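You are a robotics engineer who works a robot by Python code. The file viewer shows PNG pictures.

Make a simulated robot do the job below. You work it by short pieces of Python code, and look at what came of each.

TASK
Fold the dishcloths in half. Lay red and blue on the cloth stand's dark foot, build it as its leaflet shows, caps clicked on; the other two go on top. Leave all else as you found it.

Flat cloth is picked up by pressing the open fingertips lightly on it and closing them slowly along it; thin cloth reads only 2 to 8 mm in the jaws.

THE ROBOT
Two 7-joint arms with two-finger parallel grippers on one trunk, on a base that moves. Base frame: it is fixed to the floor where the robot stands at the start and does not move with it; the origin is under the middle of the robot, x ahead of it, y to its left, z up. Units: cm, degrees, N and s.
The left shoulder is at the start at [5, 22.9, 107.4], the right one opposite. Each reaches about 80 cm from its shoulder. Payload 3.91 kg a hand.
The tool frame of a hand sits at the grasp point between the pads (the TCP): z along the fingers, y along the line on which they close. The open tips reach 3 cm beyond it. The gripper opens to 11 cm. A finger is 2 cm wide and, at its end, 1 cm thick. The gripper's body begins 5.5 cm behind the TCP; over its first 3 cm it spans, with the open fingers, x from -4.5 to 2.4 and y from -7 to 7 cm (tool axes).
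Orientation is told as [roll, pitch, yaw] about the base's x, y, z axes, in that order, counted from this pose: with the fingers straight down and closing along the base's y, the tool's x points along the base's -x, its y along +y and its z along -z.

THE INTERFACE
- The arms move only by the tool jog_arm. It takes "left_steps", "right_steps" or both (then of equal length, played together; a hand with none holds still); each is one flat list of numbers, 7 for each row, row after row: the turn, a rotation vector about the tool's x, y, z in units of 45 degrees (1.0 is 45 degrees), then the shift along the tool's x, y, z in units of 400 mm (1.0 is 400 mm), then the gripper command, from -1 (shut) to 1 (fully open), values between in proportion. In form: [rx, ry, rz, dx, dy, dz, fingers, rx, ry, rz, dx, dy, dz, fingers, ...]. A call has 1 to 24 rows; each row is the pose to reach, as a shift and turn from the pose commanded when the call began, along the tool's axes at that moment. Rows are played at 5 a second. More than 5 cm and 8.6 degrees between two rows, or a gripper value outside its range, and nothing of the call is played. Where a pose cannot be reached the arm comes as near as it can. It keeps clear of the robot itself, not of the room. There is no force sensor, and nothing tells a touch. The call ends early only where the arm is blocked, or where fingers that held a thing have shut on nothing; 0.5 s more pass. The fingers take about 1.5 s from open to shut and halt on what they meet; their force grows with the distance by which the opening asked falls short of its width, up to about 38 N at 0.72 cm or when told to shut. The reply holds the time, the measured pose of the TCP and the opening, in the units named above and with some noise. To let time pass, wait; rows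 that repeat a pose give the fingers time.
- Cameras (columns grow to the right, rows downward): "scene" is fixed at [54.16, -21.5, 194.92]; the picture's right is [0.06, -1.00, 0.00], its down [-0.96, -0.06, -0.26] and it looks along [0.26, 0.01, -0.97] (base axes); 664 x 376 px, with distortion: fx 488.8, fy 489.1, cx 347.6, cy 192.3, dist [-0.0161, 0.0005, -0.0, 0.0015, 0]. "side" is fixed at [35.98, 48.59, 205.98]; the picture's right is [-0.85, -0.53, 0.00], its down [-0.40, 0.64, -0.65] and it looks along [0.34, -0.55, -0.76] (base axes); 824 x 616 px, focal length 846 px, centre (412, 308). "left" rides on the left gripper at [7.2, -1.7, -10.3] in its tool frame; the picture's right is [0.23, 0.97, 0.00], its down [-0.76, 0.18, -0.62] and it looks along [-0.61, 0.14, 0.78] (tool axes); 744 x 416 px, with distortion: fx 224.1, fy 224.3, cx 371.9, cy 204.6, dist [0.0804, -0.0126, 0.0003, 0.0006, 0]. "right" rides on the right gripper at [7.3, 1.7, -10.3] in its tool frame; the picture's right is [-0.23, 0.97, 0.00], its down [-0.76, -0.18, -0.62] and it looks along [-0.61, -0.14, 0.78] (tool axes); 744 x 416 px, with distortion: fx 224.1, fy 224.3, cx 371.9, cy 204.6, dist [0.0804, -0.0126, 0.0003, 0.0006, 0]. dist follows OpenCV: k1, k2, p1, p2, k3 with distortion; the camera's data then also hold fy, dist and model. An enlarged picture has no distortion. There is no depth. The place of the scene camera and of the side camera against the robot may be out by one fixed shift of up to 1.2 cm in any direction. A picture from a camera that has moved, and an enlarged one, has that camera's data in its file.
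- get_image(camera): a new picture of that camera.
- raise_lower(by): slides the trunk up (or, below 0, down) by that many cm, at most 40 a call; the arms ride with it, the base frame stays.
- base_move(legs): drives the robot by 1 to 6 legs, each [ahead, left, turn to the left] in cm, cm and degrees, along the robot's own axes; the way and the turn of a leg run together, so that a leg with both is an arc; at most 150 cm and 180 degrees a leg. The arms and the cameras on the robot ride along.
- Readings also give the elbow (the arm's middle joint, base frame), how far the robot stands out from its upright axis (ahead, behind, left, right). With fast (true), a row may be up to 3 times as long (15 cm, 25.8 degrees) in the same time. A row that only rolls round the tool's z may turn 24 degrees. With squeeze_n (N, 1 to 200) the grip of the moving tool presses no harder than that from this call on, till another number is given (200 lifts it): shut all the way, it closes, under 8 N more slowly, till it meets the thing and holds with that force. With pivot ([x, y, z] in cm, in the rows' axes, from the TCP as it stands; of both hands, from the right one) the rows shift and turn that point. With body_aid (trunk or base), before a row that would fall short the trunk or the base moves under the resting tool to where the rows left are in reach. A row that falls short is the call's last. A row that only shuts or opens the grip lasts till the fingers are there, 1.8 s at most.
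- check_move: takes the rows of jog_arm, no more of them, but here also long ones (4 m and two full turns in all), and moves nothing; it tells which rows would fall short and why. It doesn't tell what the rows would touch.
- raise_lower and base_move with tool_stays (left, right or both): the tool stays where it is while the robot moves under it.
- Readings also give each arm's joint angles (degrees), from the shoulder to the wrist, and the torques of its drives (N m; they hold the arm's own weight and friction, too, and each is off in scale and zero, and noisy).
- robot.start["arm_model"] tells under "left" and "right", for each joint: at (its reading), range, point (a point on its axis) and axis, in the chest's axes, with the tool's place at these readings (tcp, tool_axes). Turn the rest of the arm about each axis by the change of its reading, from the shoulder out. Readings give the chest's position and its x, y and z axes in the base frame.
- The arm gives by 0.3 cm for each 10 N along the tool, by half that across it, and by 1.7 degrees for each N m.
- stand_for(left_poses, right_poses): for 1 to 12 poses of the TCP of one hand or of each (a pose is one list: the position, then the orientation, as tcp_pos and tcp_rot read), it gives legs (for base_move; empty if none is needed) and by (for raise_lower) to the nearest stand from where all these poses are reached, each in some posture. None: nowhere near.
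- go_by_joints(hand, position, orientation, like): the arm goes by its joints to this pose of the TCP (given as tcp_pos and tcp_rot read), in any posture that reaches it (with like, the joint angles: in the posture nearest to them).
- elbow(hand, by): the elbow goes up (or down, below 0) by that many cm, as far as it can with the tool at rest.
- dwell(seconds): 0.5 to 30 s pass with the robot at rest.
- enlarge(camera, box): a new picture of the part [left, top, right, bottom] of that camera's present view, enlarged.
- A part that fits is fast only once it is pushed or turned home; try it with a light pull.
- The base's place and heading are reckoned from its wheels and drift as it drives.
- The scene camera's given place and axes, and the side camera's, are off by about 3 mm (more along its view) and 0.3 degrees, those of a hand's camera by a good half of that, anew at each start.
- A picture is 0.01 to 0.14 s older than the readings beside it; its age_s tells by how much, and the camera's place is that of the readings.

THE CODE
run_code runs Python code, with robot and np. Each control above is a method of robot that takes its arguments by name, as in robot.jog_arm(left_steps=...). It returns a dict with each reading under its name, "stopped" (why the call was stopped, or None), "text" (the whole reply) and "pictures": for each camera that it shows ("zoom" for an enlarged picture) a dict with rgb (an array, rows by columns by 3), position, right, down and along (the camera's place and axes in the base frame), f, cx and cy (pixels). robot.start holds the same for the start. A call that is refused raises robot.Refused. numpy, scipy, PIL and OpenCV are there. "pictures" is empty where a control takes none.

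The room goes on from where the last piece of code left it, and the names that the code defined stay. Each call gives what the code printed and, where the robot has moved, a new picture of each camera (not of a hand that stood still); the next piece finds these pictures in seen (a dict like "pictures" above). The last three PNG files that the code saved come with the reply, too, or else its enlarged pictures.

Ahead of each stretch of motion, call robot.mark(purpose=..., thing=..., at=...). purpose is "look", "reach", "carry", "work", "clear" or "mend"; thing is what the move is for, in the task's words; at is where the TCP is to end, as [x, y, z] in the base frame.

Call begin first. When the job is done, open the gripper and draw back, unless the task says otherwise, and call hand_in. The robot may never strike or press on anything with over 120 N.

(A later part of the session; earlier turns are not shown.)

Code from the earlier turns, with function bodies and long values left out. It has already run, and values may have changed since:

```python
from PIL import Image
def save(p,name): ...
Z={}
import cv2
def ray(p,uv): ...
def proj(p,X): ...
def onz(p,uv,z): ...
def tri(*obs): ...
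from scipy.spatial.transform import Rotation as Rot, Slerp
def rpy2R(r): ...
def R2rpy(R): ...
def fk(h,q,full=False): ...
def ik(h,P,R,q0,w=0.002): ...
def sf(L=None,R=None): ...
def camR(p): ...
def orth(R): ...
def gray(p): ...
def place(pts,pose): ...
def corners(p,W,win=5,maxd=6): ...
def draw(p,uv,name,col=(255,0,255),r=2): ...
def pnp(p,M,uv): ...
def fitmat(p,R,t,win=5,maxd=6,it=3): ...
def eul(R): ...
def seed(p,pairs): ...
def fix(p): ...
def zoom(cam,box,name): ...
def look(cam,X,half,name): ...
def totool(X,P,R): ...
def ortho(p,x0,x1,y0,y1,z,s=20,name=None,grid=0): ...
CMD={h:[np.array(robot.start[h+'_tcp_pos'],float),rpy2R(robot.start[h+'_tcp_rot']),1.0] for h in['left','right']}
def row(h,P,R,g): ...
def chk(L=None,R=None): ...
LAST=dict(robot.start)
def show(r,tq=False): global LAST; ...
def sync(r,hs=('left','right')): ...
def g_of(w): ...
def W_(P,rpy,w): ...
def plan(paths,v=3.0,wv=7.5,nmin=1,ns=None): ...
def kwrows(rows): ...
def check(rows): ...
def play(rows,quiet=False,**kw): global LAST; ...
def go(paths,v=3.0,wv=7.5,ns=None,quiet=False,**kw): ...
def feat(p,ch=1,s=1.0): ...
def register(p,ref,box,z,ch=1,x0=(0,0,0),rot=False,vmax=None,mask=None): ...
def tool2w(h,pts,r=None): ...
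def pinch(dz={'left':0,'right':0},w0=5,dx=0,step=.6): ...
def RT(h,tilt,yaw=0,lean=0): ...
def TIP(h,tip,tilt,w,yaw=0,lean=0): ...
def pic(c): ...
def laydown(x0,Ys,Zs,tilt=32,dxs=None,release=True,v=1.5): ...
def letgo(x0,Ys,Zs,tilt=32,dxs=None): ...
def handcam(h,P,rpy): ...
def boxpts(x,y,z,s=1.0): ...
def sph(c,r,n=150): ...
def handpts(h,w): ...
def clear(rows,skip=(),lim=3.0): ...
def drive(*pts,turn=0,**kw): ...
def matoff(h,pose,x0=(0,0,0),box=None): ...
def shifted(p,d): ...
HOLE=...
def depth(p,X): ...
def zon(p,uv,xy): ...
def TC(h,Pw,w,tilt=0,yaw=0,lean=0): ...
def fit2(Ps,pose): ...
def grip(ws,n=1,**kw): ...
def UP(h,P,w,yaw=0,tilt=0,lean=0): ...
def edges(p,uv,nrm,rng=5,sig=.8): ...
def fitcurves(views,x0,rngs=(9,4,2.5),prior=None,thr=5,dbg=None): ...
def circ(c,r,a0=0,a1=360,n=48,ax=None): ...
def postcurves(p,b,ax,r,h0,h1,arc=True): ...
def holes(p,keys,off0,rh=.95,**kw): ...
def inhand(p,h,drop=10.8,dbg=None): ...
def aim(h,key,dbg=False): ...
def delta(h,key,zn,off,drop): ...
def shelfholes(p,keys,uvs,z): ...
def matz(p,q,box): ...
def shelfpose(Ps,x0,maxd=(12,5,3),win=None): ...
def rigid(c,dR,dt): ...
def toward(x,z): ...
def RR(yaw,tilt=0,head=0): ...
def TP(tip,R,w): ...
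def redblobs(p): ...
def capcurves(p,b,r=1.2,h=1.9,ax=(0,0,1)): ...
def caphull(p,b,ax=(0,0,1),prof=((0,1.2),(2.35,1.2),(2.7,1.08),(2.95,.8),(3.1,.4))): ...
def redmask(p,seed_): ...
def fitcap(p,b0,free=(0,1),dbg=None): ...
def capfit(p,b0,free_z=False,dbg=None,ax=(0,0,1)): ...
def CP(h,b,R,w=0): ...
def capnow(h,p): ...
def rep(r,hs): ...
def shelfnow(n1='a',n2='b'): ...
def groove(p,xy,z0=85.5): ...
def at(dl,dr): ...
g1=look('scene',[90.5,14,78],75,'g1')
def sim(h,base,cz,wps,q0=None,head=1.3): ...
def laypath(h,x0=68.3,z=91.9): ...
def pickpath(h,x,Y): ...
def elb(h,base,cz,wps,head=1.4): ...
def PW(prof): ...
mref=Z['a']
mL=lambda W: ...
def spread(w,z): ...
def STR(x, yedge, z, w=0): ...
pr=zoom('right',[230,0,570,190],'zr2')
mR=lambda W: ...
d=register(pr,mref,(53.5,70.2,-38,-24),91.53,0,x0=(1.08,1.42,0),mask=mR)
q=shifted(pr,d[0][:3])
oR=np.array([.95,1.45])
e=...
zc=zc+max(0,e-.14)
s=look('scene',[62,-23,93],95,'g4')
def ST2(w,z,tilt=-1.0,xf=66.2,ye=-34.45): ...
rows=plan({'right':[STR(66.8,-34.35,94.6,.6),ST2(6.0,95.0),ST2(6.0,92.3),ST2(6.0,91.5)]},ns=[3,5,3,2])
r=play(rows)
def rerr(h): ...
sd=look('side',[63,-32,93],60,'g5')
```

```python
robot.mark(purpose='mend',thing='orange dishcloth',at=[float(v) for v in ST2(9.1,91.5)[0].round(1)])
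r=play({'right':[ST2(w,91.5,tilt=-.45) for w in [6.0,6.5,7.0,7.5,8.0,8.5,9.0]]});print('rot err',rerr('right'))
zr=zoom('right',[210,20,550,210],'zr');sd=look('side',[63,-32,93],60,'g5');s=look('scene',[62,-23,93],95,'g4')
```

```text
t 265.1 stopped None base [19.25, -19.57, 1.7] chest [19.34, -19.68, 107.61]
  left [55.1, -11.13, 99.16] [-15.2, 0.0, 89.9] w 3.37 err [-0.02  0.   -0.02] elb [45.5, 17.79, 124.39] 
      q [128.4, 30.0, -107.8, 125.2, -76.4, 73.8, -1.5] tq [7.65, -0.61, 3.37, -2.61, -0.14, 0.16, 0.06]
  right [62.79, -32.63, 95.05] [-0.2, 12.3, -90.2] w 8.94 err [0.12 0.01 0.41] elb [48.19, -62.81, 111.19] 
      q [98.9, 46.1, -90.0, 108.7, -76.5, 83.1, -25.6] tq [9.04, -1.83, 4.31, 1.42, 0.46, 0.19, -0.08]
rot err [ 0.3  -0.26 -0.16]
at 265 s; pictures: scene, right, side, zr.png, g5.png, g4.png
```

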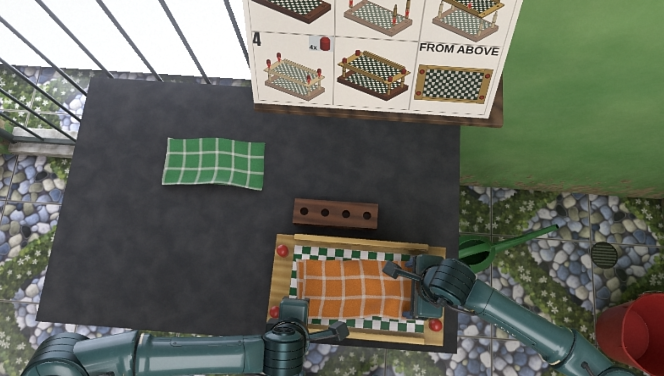

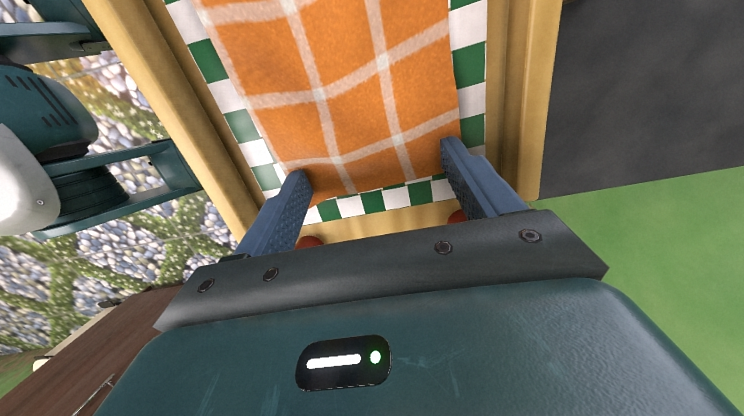

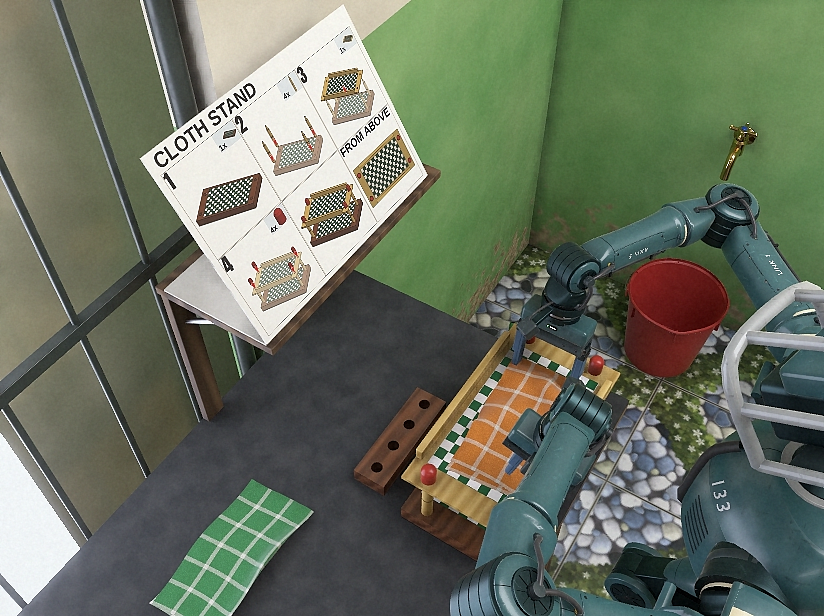

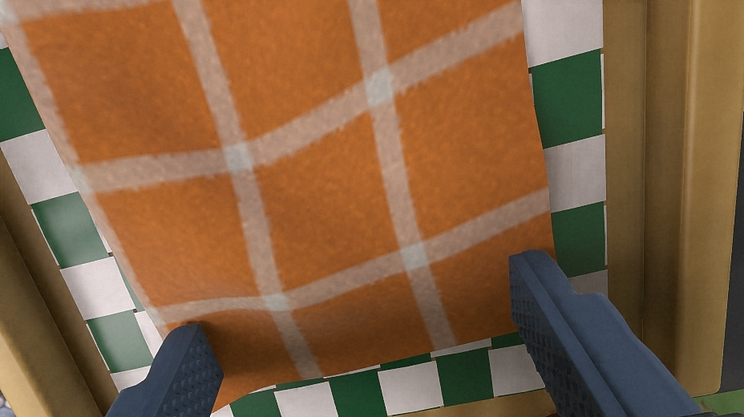

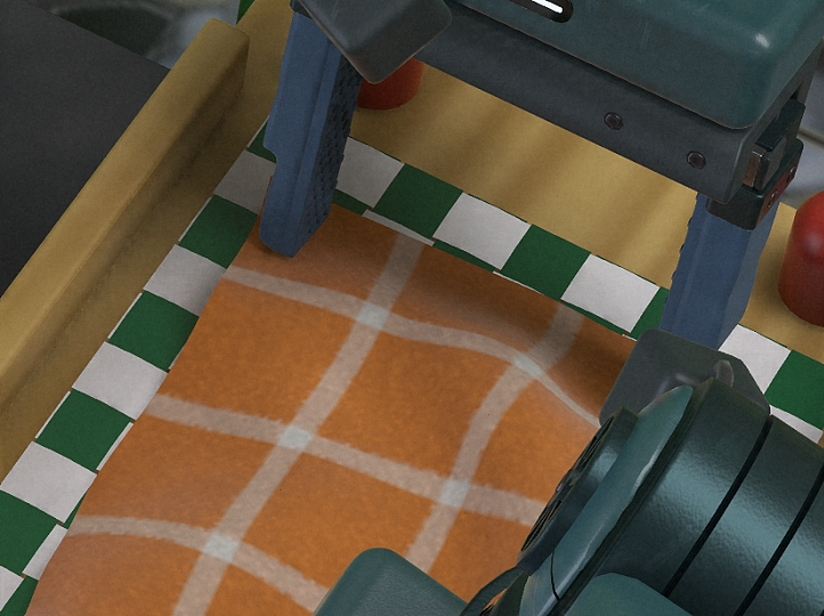

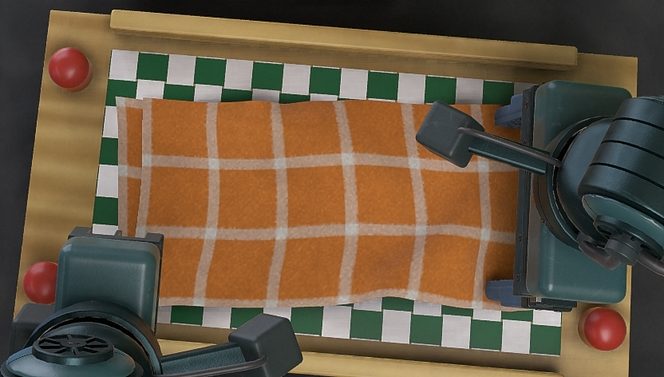

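```python
robot.mark(purpose='clear',thing='orange dishcloth',at=[62.7,-32.6,99.5])
r=go({'right':[ST2(8.9,93.0,tilt=-.45),ST2(8.0,96.4,tilt=0,xf=65.9)]},ns=[2,2])
zr=zoom('right',[210,20,550,210],'zr');sd=look('side',[63,-28,93],85,'g5');s=look('scene',[62,-23,93],95,'g4')
```

```text
t 266.4 stopped None base [19.25, -19.57, 1.7] chest [19.38, -19.7, 107.61]
  left [55.13, -11.14, 99.16] [-15.2, 0.0, 89.9] w 3.37 err [ 0.01 -0.01 -0.02] elb [45.5, 17.79, 124.39] 
      q [128.5, 30.0, -107.7, 125.2, -76.3, 73.8, -1.5] tq [7.37, -0.62, 3.3, -2.55, -0.14, 0.13, 0.05]
  right [62.87, -32.68, 99.57] [-0.2, 12.2, -90.2] w 8.02 err [ 0.02 -0.04  0.03] elb [48.2, -62.38, 112.89] 
      q [102.9, 45.1, -86.7, 106.3, -72.2, 88.3, -25.4] tq [12.57, -2.1, 6.85, 0.32, 0.24, -0.18, -0.13]
at 266 s; pictures: scene, right, side, zr.png, g5.png, g4.png
```

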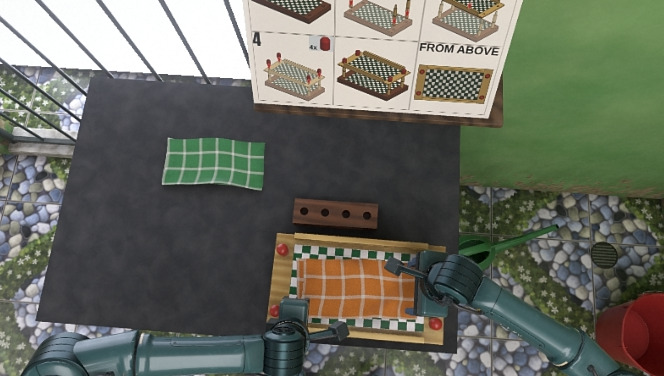

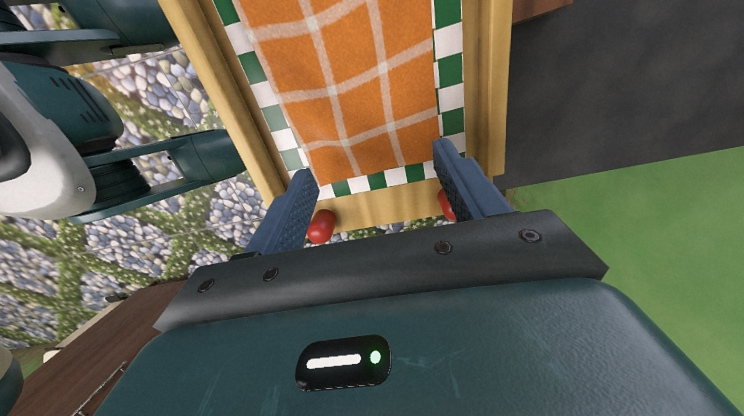

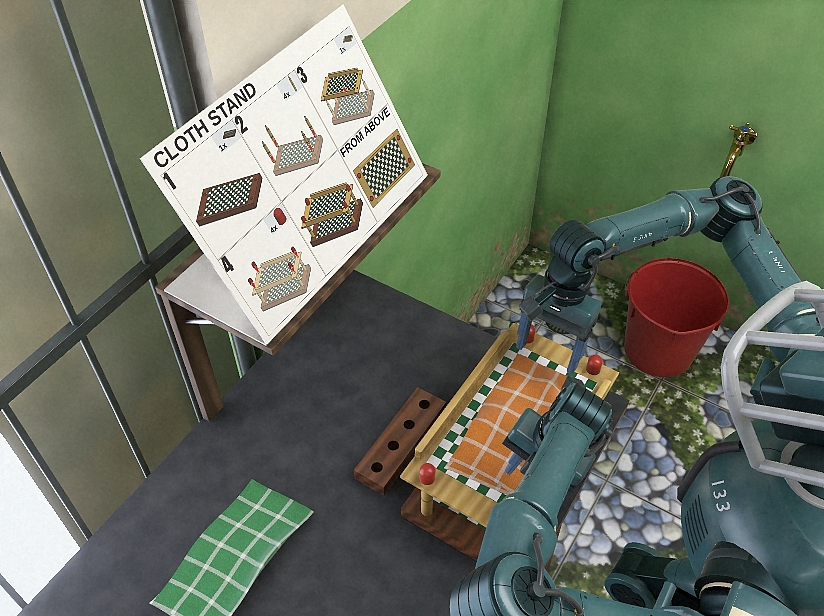

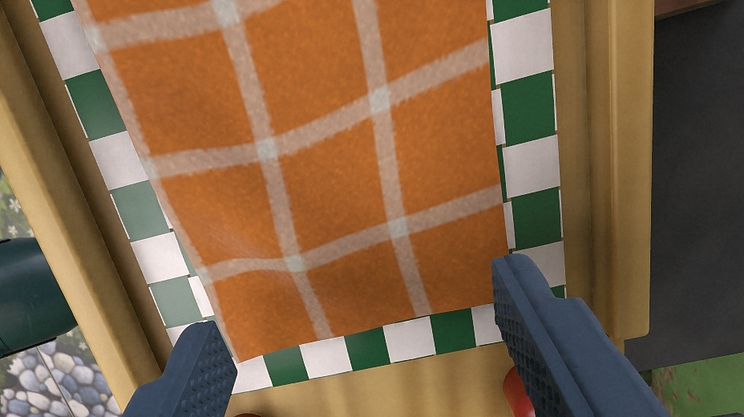

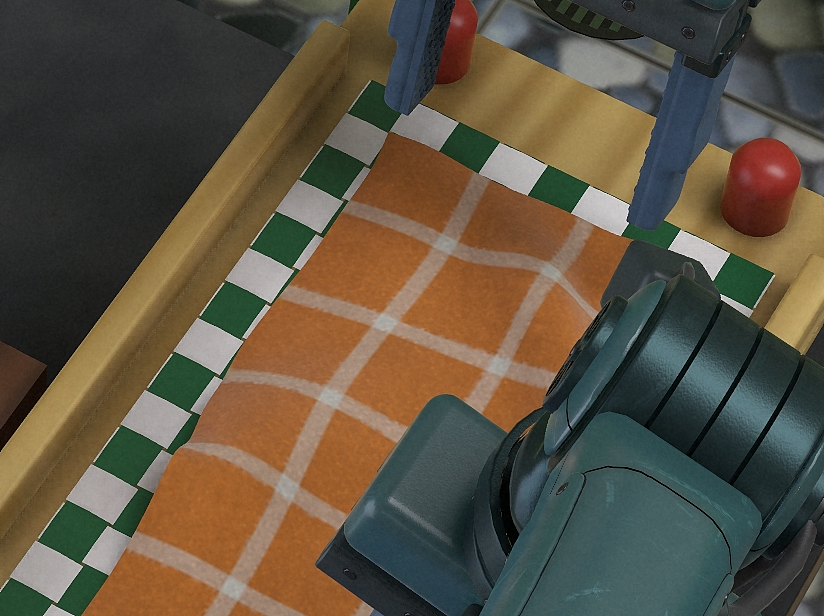

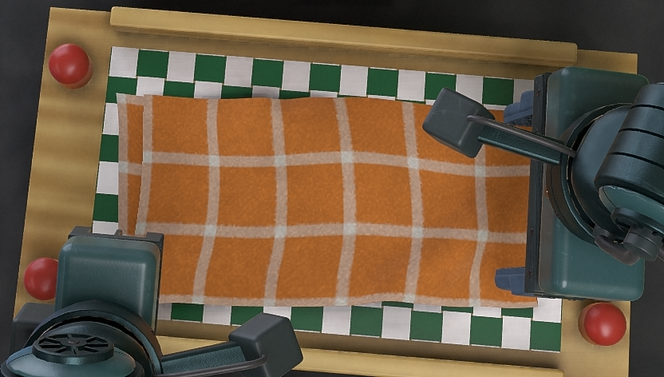

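```python
ga=look('scene',[85.5,4,78.5],28,'ga');gb=look('side',[85.5,4,78.5],45,'gb');gc=look('side',[85.5,23,78.5],60,'gc');gd=look('scene',[85.5,24,78.5],28,'gd')
Image.fromarray(np.vstack([np.hstack([cv2.resize(np.asarray(Z[k]['rgb']),(664,376)) for k in('ga','gd')])])).save('o1.png')
save(gb,'o2.png');save(gc,'o3.png')
```

```text
at 266 s; pictures: o1.png, o2.png, o3.png
```

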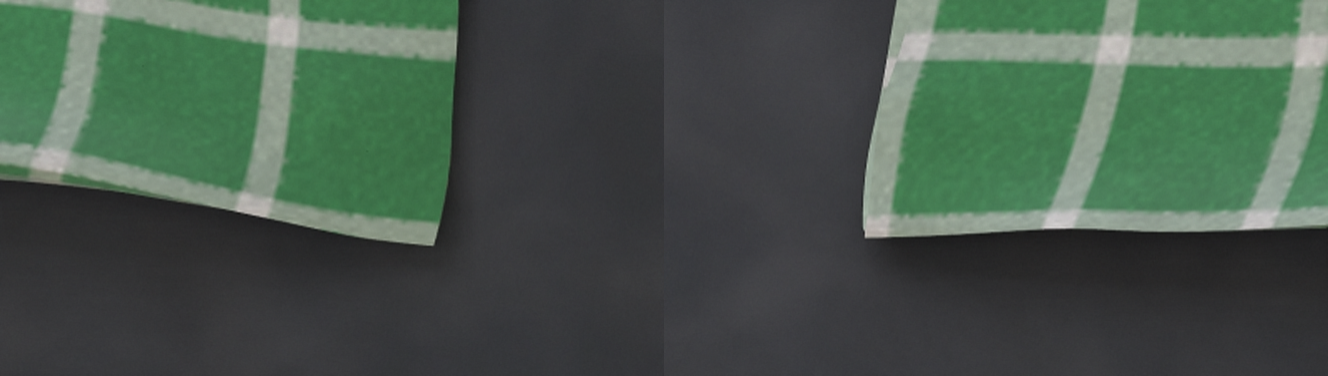

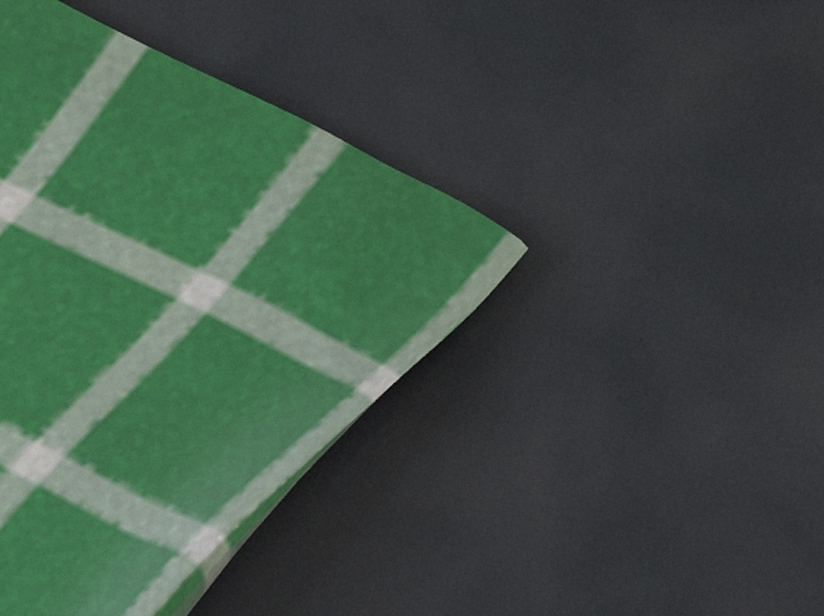

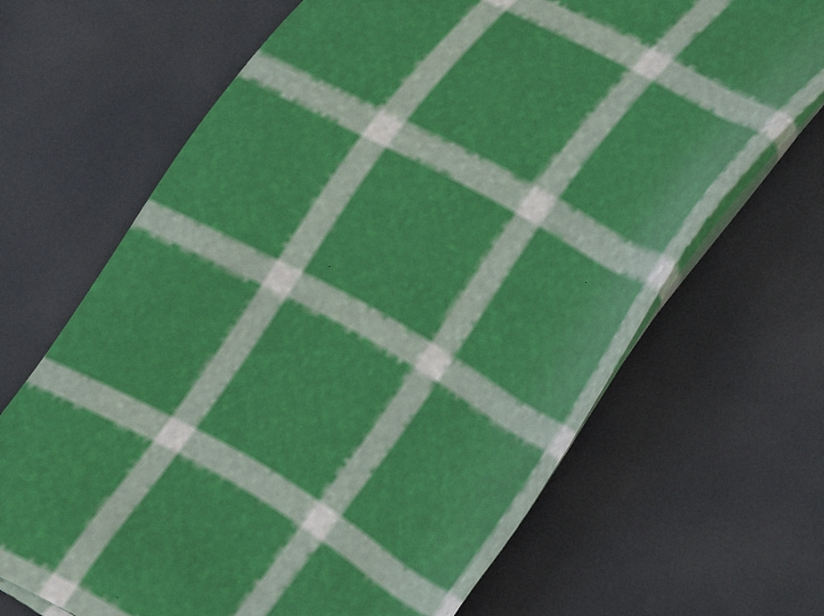

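```python
print('R corner',tri((ga,(434,245)),(gb,(528,248))))
print('R cross fold',tri((ga,(255,206)),(gb,(378,383))))
print('R cross2 fold',tri((ga,(51,161)),(gb,(205,544))))
print('R cross 1st line',tri((ga,(283,30)),(gb,(203,291))))
print('R edge 1st line',tri((ga,(457,45)),(gb,(330,134))))
print('L cross fold',tri((gd,(1061-664,218)),(gc,(445,607))),'next',tri((gd,(1261-664,216)),(gc,(560,441))))
print('L cross 1st',tri((gd,(1114-664,48)),(gc,(319,523))))
for z in(78,78.7,79.4): print(z,onz(gd,(866-664,237),z).round(2))
def pickg(h,x,y): return [TIP(h,[x+a,y,78.1+z],t,0) for a,z,t in[(-6,19,8),(-3,12,8),(0,4,8),(0,0,8),(1.5,2.5,10),(4.5,8.5,16),(5,13.5,18),(-2,23,14),(-8,29.4,14)]]
for b in[(26,11),(27,9),(28,7),(25,14)]:
    print(b,[sim(h,b,107.6,pickg(h,86.3,y),head=1.7)[:3] for h,y in[('left',25.9),('right',4.9)]])
```

```text
R corner (array([84.53,  1.82, 78.18]), [0.01, 0.01])
R cross fold (array([85.01,  5.52, 78.72]), [0.03, 0.03])
R cross2 fold (array([85.53,  9.72, 79.29]), [0.01, 0.01])
R cross 1st line (array([89.03,  5.53, 78.06]), [0.01, 0.01])
R edge 1st line (array([88.96,  1.85, 78.05]), [0.03, 0.03])
L cross fold (array([84.9 , 22.4 , 78.89]), [0.03, 0.03]) next (array([85.14, 18.18, 79.01]), [0.01, 0.01])
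L cross 1st (array([88.95, 22.22, 77.88]), [0.01, 0.01])
78 [84.43 26.76 78.  ]
78.7 [84.25 26.47 78.7 ]
79.4 [84.07 26.18 79.4 ]
(26, 11) [(27, 6, 0.0), (18, 6, 0.0)]
(27, 9) [(27, 6, 0.0), (18, 6, 0.0)]
(28, 7) [(26, 6, 0.0), (18, 6, 0.0)]
(25, 14) [(27, 6, 0.0), (17, 6, 0.0)]
at 266 s; pictures: none, as the robot has not moved
```

```python
LEAN=8
pth={'left':[TIP('left',[62,-9.0,99.0],12,3.6,lean=4),TIP('left',[73,-4.9,98.0],8,3.6,lean=LEAN)],
     'right':[TIP('right',[66,-28.6,98.6],4,5.6,lean=10),TIP('right',[73,-22.4,98.2],8,3.6,lean=LEAN)]}
rows=plan(pth,v=3.0);c=check(rows);print(c,clear(rows))
if 'every row is in reach' in c:
    robot.mark(purpose='reach',thing='green dishcloth',at=[79.8,25.1,101])
    r=play(rows,quiet=True)
    if not r['stopped']: r=drive((26.5,10))
    pl=pic('left');pr=pic('right')
    print('L',register(pl,g1,(88,96,12,26),77.9,0,x0=(.7,1.1,0),vmax=135))
    print('R',register(pr,g1,(88,96,2.5,16),77.9,0,x0=(.9,1.4,0),vmax=135))
```

```text
every row is in reach {'left:postNL': np.float64(3.0), 'left:postFL': np.float64(2.9)}
t 271.4 stopped None base [26.94, 9.59, 1.1] chest [27.03, 9.41, 107.62]
  left [80.34, 24.37, 100.91] [-8.0, 7.8, 88.7] w 3.66 err [0. 0. 0.] elb [56.01, 47.68, 118.9] 
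      q [115.8, 32.1, -107.0, 84.0, -68.7, 78.6, -43.3] tq [10.37, -1.53, 4.25, -1.9, 0.17, -0.07, 0.06]
  right [80.2, 6.02, 101.12] [7.9, 7.9, -89.0] w 3.56 err [0. 0. 0.] elb [61.39, -21.6, 115.42] 
      q [105.1, 20.2, -90.2, 78.9, -79.9, 86.8, -29.7] tq [15.18, -0.75, 6.53, -0.25, 0.07, -0.3, -0.15]
L (array([0.33, 1.55, 0.01, 0.  , 0.  , 0.  ]), 0.3190190735393078)
R (array([0.39, 1.97, 0.14, 0.  , 0.  , 0.  ]), 0.3216720877044785)
at 271 s; pictures: scene, right, left, side
```

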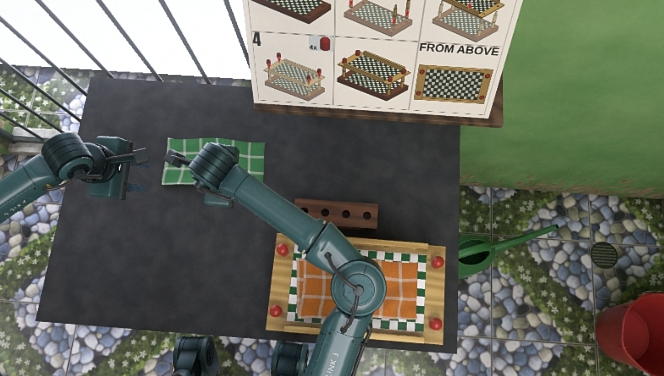

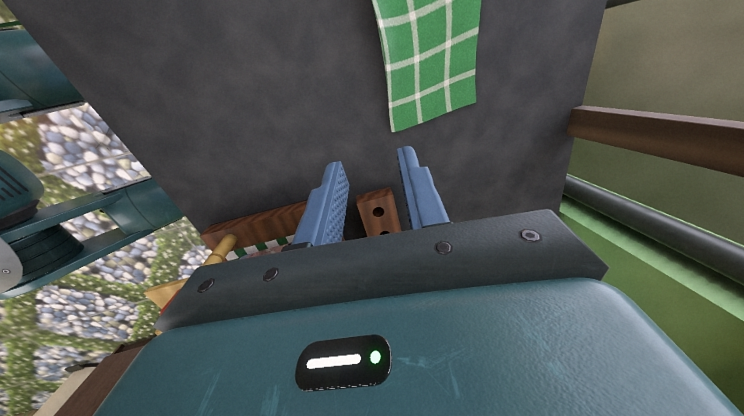

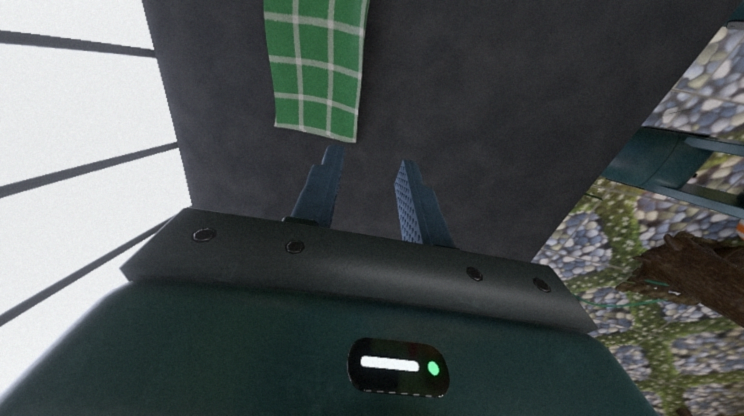

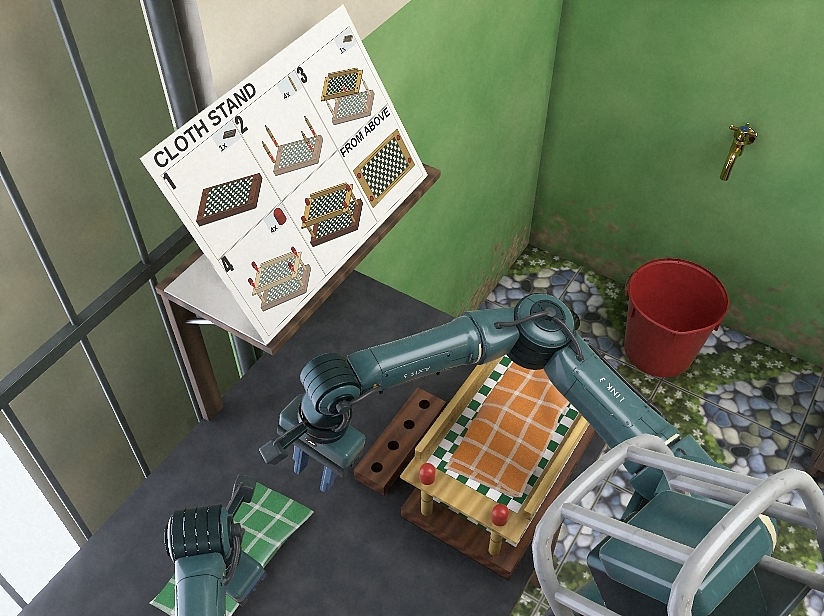

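```python
YG={'left':23.7+1.55,'right':6.0+1.97};XG={'left':84.5+.33+.8,'right':84.7+.39+.8}
def armclear(h,cz,wps,q0=None):
    base=LAST['chest position'];head=LAST['robot x, y, heading'][2]
    Rb=Rot.from_euler('z',head,degrees=True).as_matrix();o=np.array([base[0],base[1],cz]);res=sim(h,base,cz,wps,q0,head=head)
    tops=[HOLE[k][:2]+[.4,1.6] for k in HOLE];pts=[[*t,94.3] for t in tops]+[[x+.6,y+1.6,93.8] for x in(52.3,70.4,71.7) for y in np.arange(-37,-8.5,1)]+[[71.9+.4,-5+1.6,91.5]]
    pts=np.array(pts)
    for q in res[3]:
        J=fk(h,q,True)[2]@Rb.T+o;out=[]
        for a,b in[(J[1],J[3]),(J[3],J[5])]:
            t=np.clip((pts-a)@(b-a)/np.dot(b-a,b-a),0,1);d=np.linalg.norm(pts-a-t[:,None]*(b-a),axis=1);out.append((round(d.min(),1),round(t[d.argmin()],2)))
        print(q,'elbow',J[3].round(1),out)
    return res[:3]
for cz in(107.6,113,118):
    print(cz,armclear('right',cz,[TIP('right',[x,YG['right'],z],t,0,lean=8) for x,z,t in[(80.6,98,8),(84,88,6),(85.9,82,5),(85.9,78.2,5),(86.8,78.2,5)]]))
```

```text
[105.  18. -90.  77. -80.  86. -29.] elbow [ 61.7 -20.5 115.4] [(np.float64(18.6), np.float64(0.54)), (np.float64(23.3), np.float64(0.2))]
[ 95.  14. -95.  69. -84.  79. -35.] elbow [ 63.  -18.4 110.1] [(np.float64(15.4), np.float64(0.63)), (np.float64(15.9), np.float64(0.47))]
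[ 89.  11. -97.  60. -86.  74. -40.] elbow [ 63.3 -16.8 106.8] [(np.float64(13.3), np.float64(0.67)), (np.float64(11.5), np.float64(0.48))]
[ 86.  10. -98.  58. -88.  71. -41.] elbow [ 63.3 -16.2 105.2] [(np.float64(12.2), np.float64(0.69)), (np.float64(9.2), np.float64(0.48))]
[ 85.   9. -98.  55. -87.  71. -44.] elbow [ 63.3 -15.7 104.6] [(np.float64(11.8), np.float64(0.7)), (np.float64(8.6), np.float64(0.46))]
107.6 (29, 6, 0.0)
[100.  19. -93.  81. -84.  81. -27.] elbow [ 62.1 -21.  118.1] [(np.float64(22.4), np.float64(0.56)), (np.float64(24.6), np.float64(0.52))]
[ 90.  14. -97.  69. -88.  74. -35.] elbow [ 63.1 -18.4 112.8] [(np.float64(19.0), np.float64(0.67)), (np.float64(17.3), np.float64(0.52))]
[ 84.  10. -98.  57. -88.  70. -42.] elbow [ 63.2 -16.2 109.5] [(np.float64(16.8), np.float64(0.73)), (np.float64(13.1), np.float64(0.51))]
[  80.    8. -100.   54.  -90.   66.  -43.] elbow [ 62.9 -15.2 107.3] [(np.float64(15.1), np.float64(0.76)), (np.float64(9.9), np.float64(0.51))]
[ 80.   6. -99.  50. -89.  67. -46.] elbow [ 63.  -14.1 107.3] [(np.float64(15.1), np.float64(0.76)), (np.float64(10.4), np.float64(0.48))]
113 (29, 2, 0.0)
[ 96.  19. -96.  82. -88.  76. -26.] elbow [ 62.4 -21.  120.9] [(np.float64(26.1), np.float64(0.6)), (np.float64(25.9), np.float64(0.6))]
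[ 86.  13. -99.  67. -90.  69. -36.] elbow [ 63.1 -17.8 115.6] [(np.float64(22.5), np.float64(0.72)), (np.float64(18.8), np.float64(0.56))]
[  79.    8. -100.   52.  -90.   65.  -44.] elbow [ 62.8 -15.2 111.8] [(np.float64(19.6), np.float64(0.8)), (np.float64(14.0), np.float64(0.55))]
[  75.    5. -100.   47.  -91.   62.  -47.] elbow [ 62.4 -13.6 109.6] [(np.float64(17.8), np.float64(0.84)), (np.float64(11.5), np.float64(0.53))]
[  75.    3. -100.   42.  -90.   63.  -50.] elbow [ 62.4 -12.5 109.6] [(np.float64(17.8), np.float64(0.84)), (np.float64(11.8), np.float64(0.51))]
118 (26, 2, 0.0)
at 271 s; pictures: none, as the robot has not moved
```

```python
ZG={'left':78.05,'right':78.25}
robot.mark(purpose='reach',thing='green dishcloth',at=[85.4,25.7,81.0])
r=go({h:[TIP(h,[XG[h],YG[h],81.8],5,3.4,lean=LEAN)] for h in XG},v=3.2,quiet=True);print(r['right_elbow'])
if r['right_elbow'][2]>105 and not r['stopped']:
    r=go({h:[TIP(h,[XG[h],YG[h],ZG[h]],5,3.2,lean=LEAN)] for h in XG},ns=[4])
zl=zoom('left',[270,90,470,202],'zl');zr=zoom('right',[270,90,470,202],'zr')
```

```text
[63.39, -16.8, 106.62]
t 274.8 stopped None base [26.94, 9.57, 1.1] chest [26.97, 9.36, 107.57]
  left [85.33, 25.61, 81.09] [-5.0, 7.9, 89.2] w 3.4 err [-0.04 -0.06  0.08] elb [60.11, 44.5, 108.59] 
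      q [93.6, 25.2, -112.5, 67.3, -74.9, 63.4, -53.5] tq [11.05, -0.85, 3.62, -1.57, -0.06, -0.3, -0.01]
  right [85.6, 7.51, 81.41] [5.1, 7.8, -89.3] w 3.27 err [-0.03 -0.04  0.2 ] elb [63.29, -16.3, 104.89] 
      q [85.4, 10.3, -97.1, 58.4, -88.4, 71.7, -41.0] tq [14.6, -1.87, 5.13, 1.03, 0.05, -0.21, -0.15]
at 275 s; pictures: scene, right, left, side, zl.png, zr.png
```

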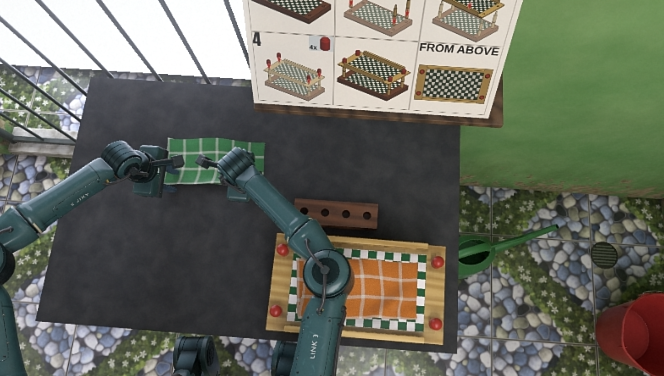

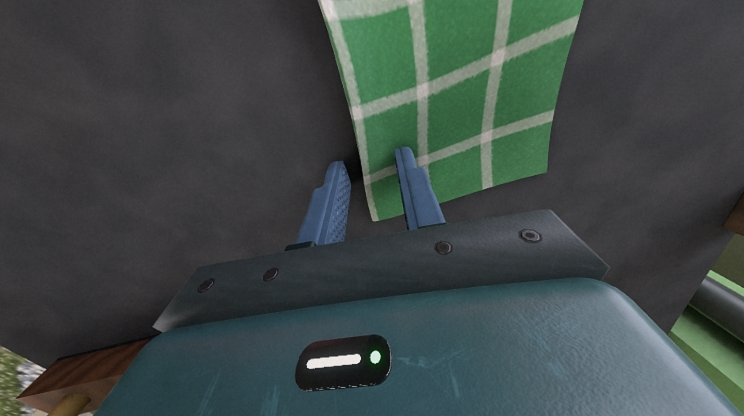

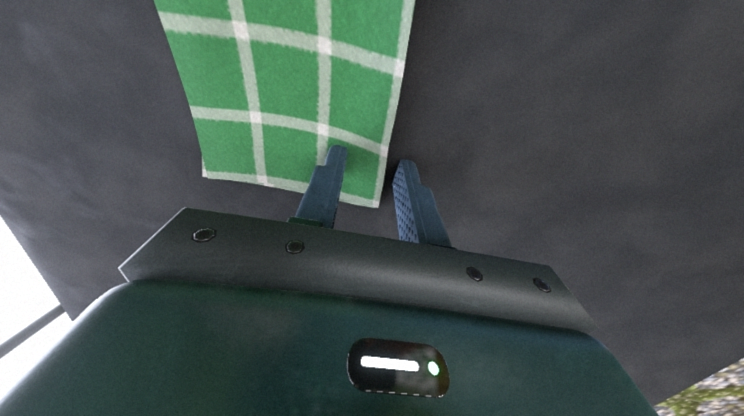

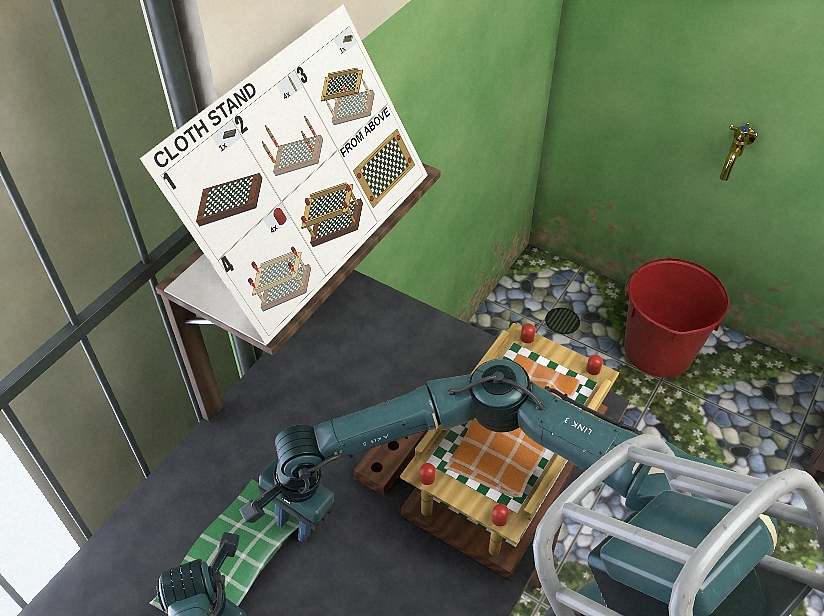

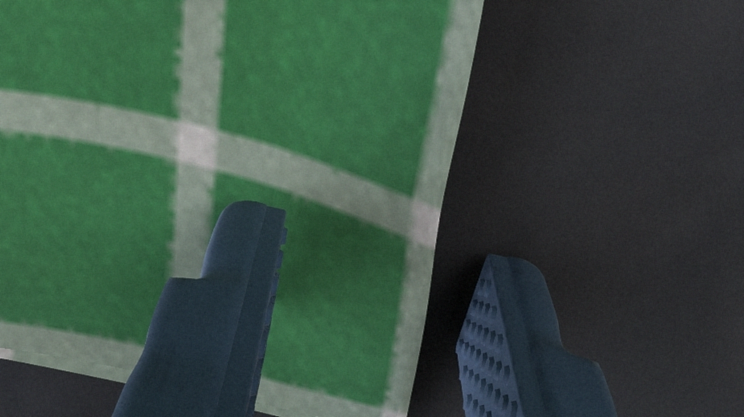

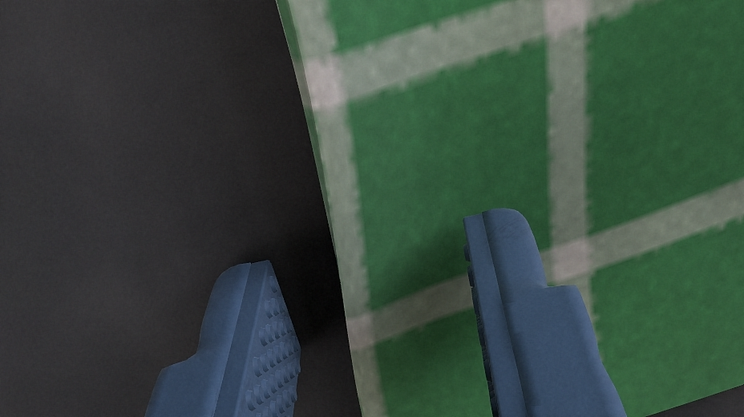

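```python
robot.mark(purpose='reach',thing='green dishcloth',at=[86.2,25.7,80.95])
r=pinch({'left':-.08,'right':.02},w0=3.2,dx=.85,step=.55)
zl=zoom('left',[180,40,480,208],'zl');zr=zoom('right',[270,40,570,208],'zr')
```

```text
t 276.3 stopped None base [26.93, 9.57, 1.1] chest [26.93, 9.33, 107.58]
  left [86.16, 25.66, 81.07] [-4.9, 7.9, 89.2] w 0.2 err [-0.06 -0.01  0.14] elb [60.41, 43.9, 108.31] 
      q [92.9, 24.0, -111.9, 64.1, -74.2, 64.1, -55.4] tq [11.35, -0.92, 3.67, -1.89, -0.02, -0.18, 0.02]
  right [86.35, 7.51, 81.4] [4.9, 7.8, -89.4] w 0.2 err [-0.13 -0.04  0.17] elb [63.29, -15.6, 104.71] 
      q [85.1, 8.8, -96.8, 54.9, -87.8, 72.1, -43.1] tq [15.56, -1.87, 4.87, 0.57, -0.11, -0.52, -0.15]
at 276 s; pictures: scene, right, left, side, zl.png, zr.png
```

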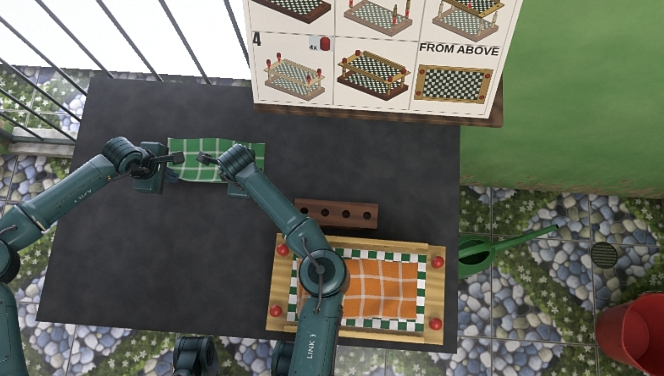

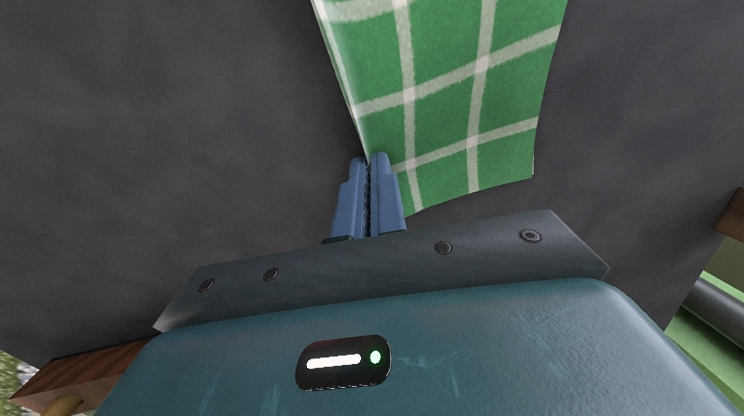

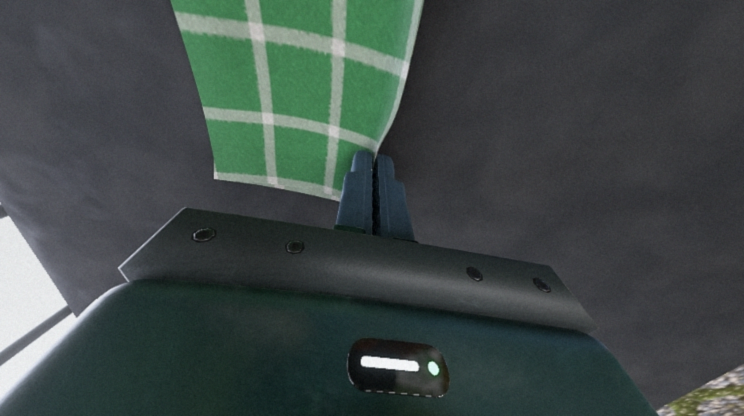

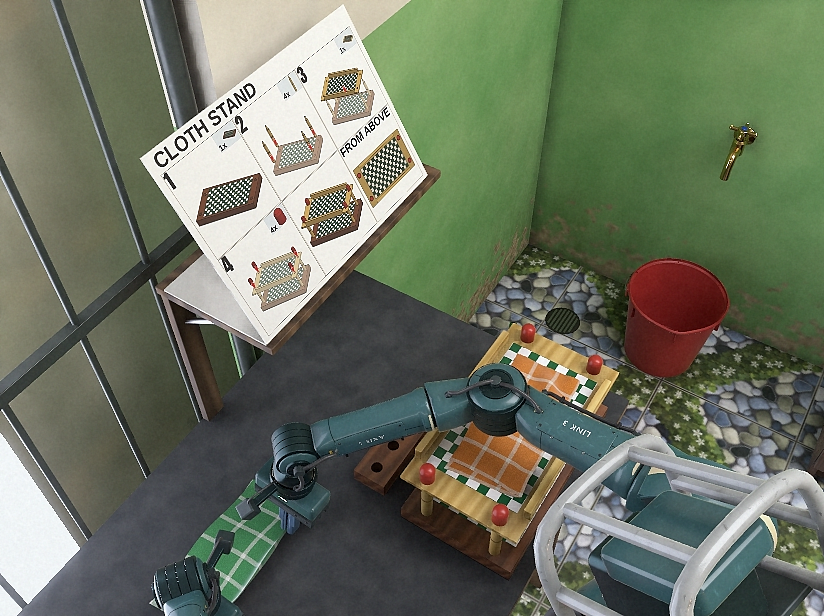

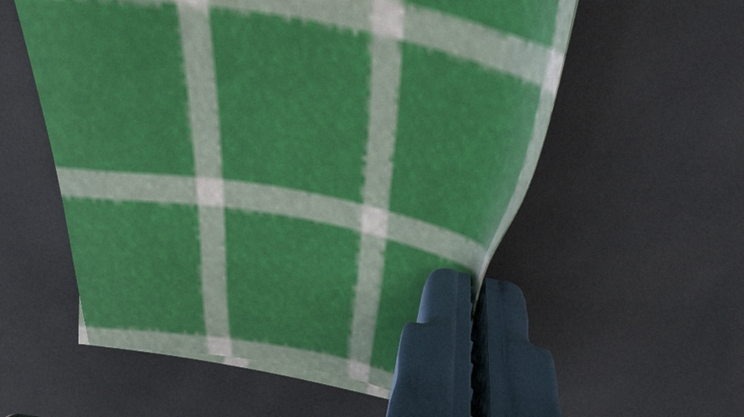

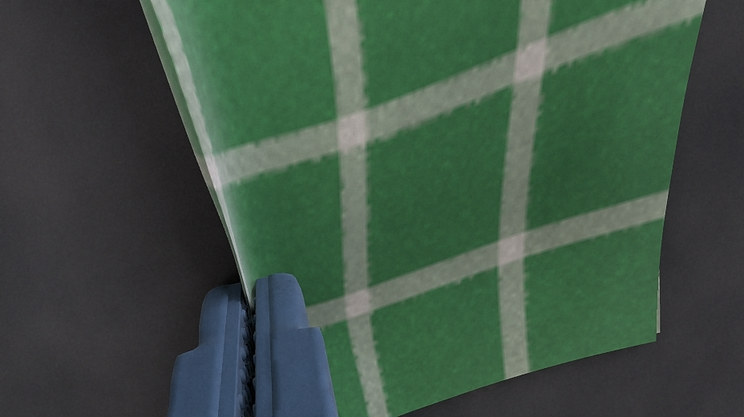

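```python
DZ={'left':0,'right':.22};DXG={'left':-.1,'right':.1}
pth={h:[TIP(h,[x+DXG[h],YG[h],z+DZ[h]],t,0,lean=LEAN) for x,z,t in[(87.4,80.6,8),(90.8,86.8,15),(90.8,91.8,17),(83.5,101.8,15),(75.5,107.8,14)]] for h in YG}
rows=plan(pth,v=[1.0,1.8,1.8,2.6,2.4]);c=check(rows);cl=clear(rows,lim=6);print(c,cl)
if 'every row is in reach' in c and cl.get('right:ledge',9)>3.5:
    robot.mark(purpose='carry',thing='green dishcloth',at=[74.7,25.7,110.7])
    r=play(rows)
    s=look('scene',[76,15,101],85,'g4');sd=look('side',[76,14,101],130,'g5')
```

```text
every row is in reach {'right:ledge': np.float64(3.4)}
at 276 s; pictures: scene, side
```

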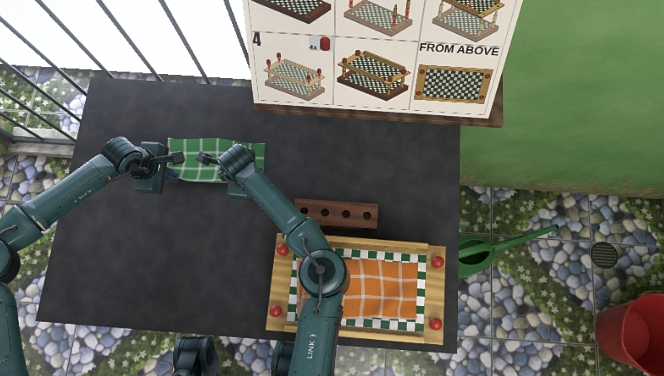

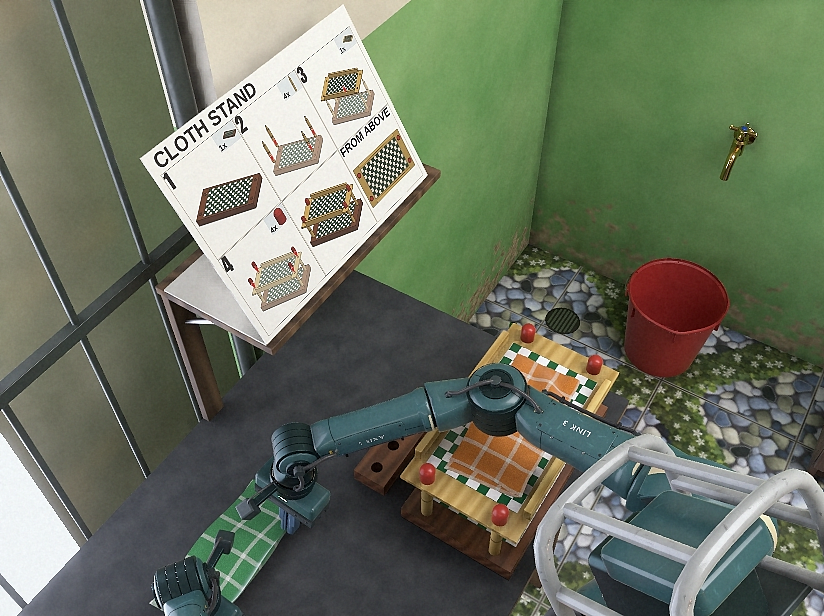

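```python
pth={h:[TIP(h,[x+DXG[h],YG[h],z+DZ[h]],t,0,lean=LEAN) for x,z,t in[(87.3,80.6,8),(89.6,86.8,15),(88.6,91.8,17),(81.5,101.8,15),(75.5,107.8,14)]] for h in YG}
rows=plan(pth,v=[1.0,1.7,1.7,2.6,2.4]);c=check(rows);cl=clear(rows,lim=7);print(c,cl)
if 'every row is in reach' in c and cl.get('right:ledge',9)>4.2:
    robot.mark(purpose='carry',thing='green dishcloth',at=[74.7,25.7,110.7])
    r=play(rows)
    s=look('scene',[76,15,101],85,'g4');sd=look('side',[76,14,101],130,'g5')
```

```text
every row is in reach {'right:ledge': np.float64(4.6)}
t 280.7 stopped None base [26.94, 9.57, 1.1] chest [27.02, 9.34, 107.68]
  left [74.68, 25.58, 110.66] [-14.3, 7.8, 88.0] w 0.2 err [-0.   -0.09 -0.02] elb [51.21, 50.89, 122.92] 
      q [128.1, 39.3, -102.7, 94.9, -66.4, 84.7, -37.7] tq [8.53, -1.64, 4.09, -2.38, -0.05, -0.21, 0.07]
  right [74.89, 7.46, 110.89] [14.0, 7.7, -88.2] w 0.2 err [ 0.01 -0.09 -0.01] elb [59.37, -21.89, 120.8] 
      q [115.9, 20.5, -85.2, 86.4, -76.4, 92.5, -21.1] tq [13.39, -1.27, 6.23, -1.26, -0.11, -0.29, -0.2]
at 281 s; pictures: scene, right, left, side, g4.png, g5.png
```

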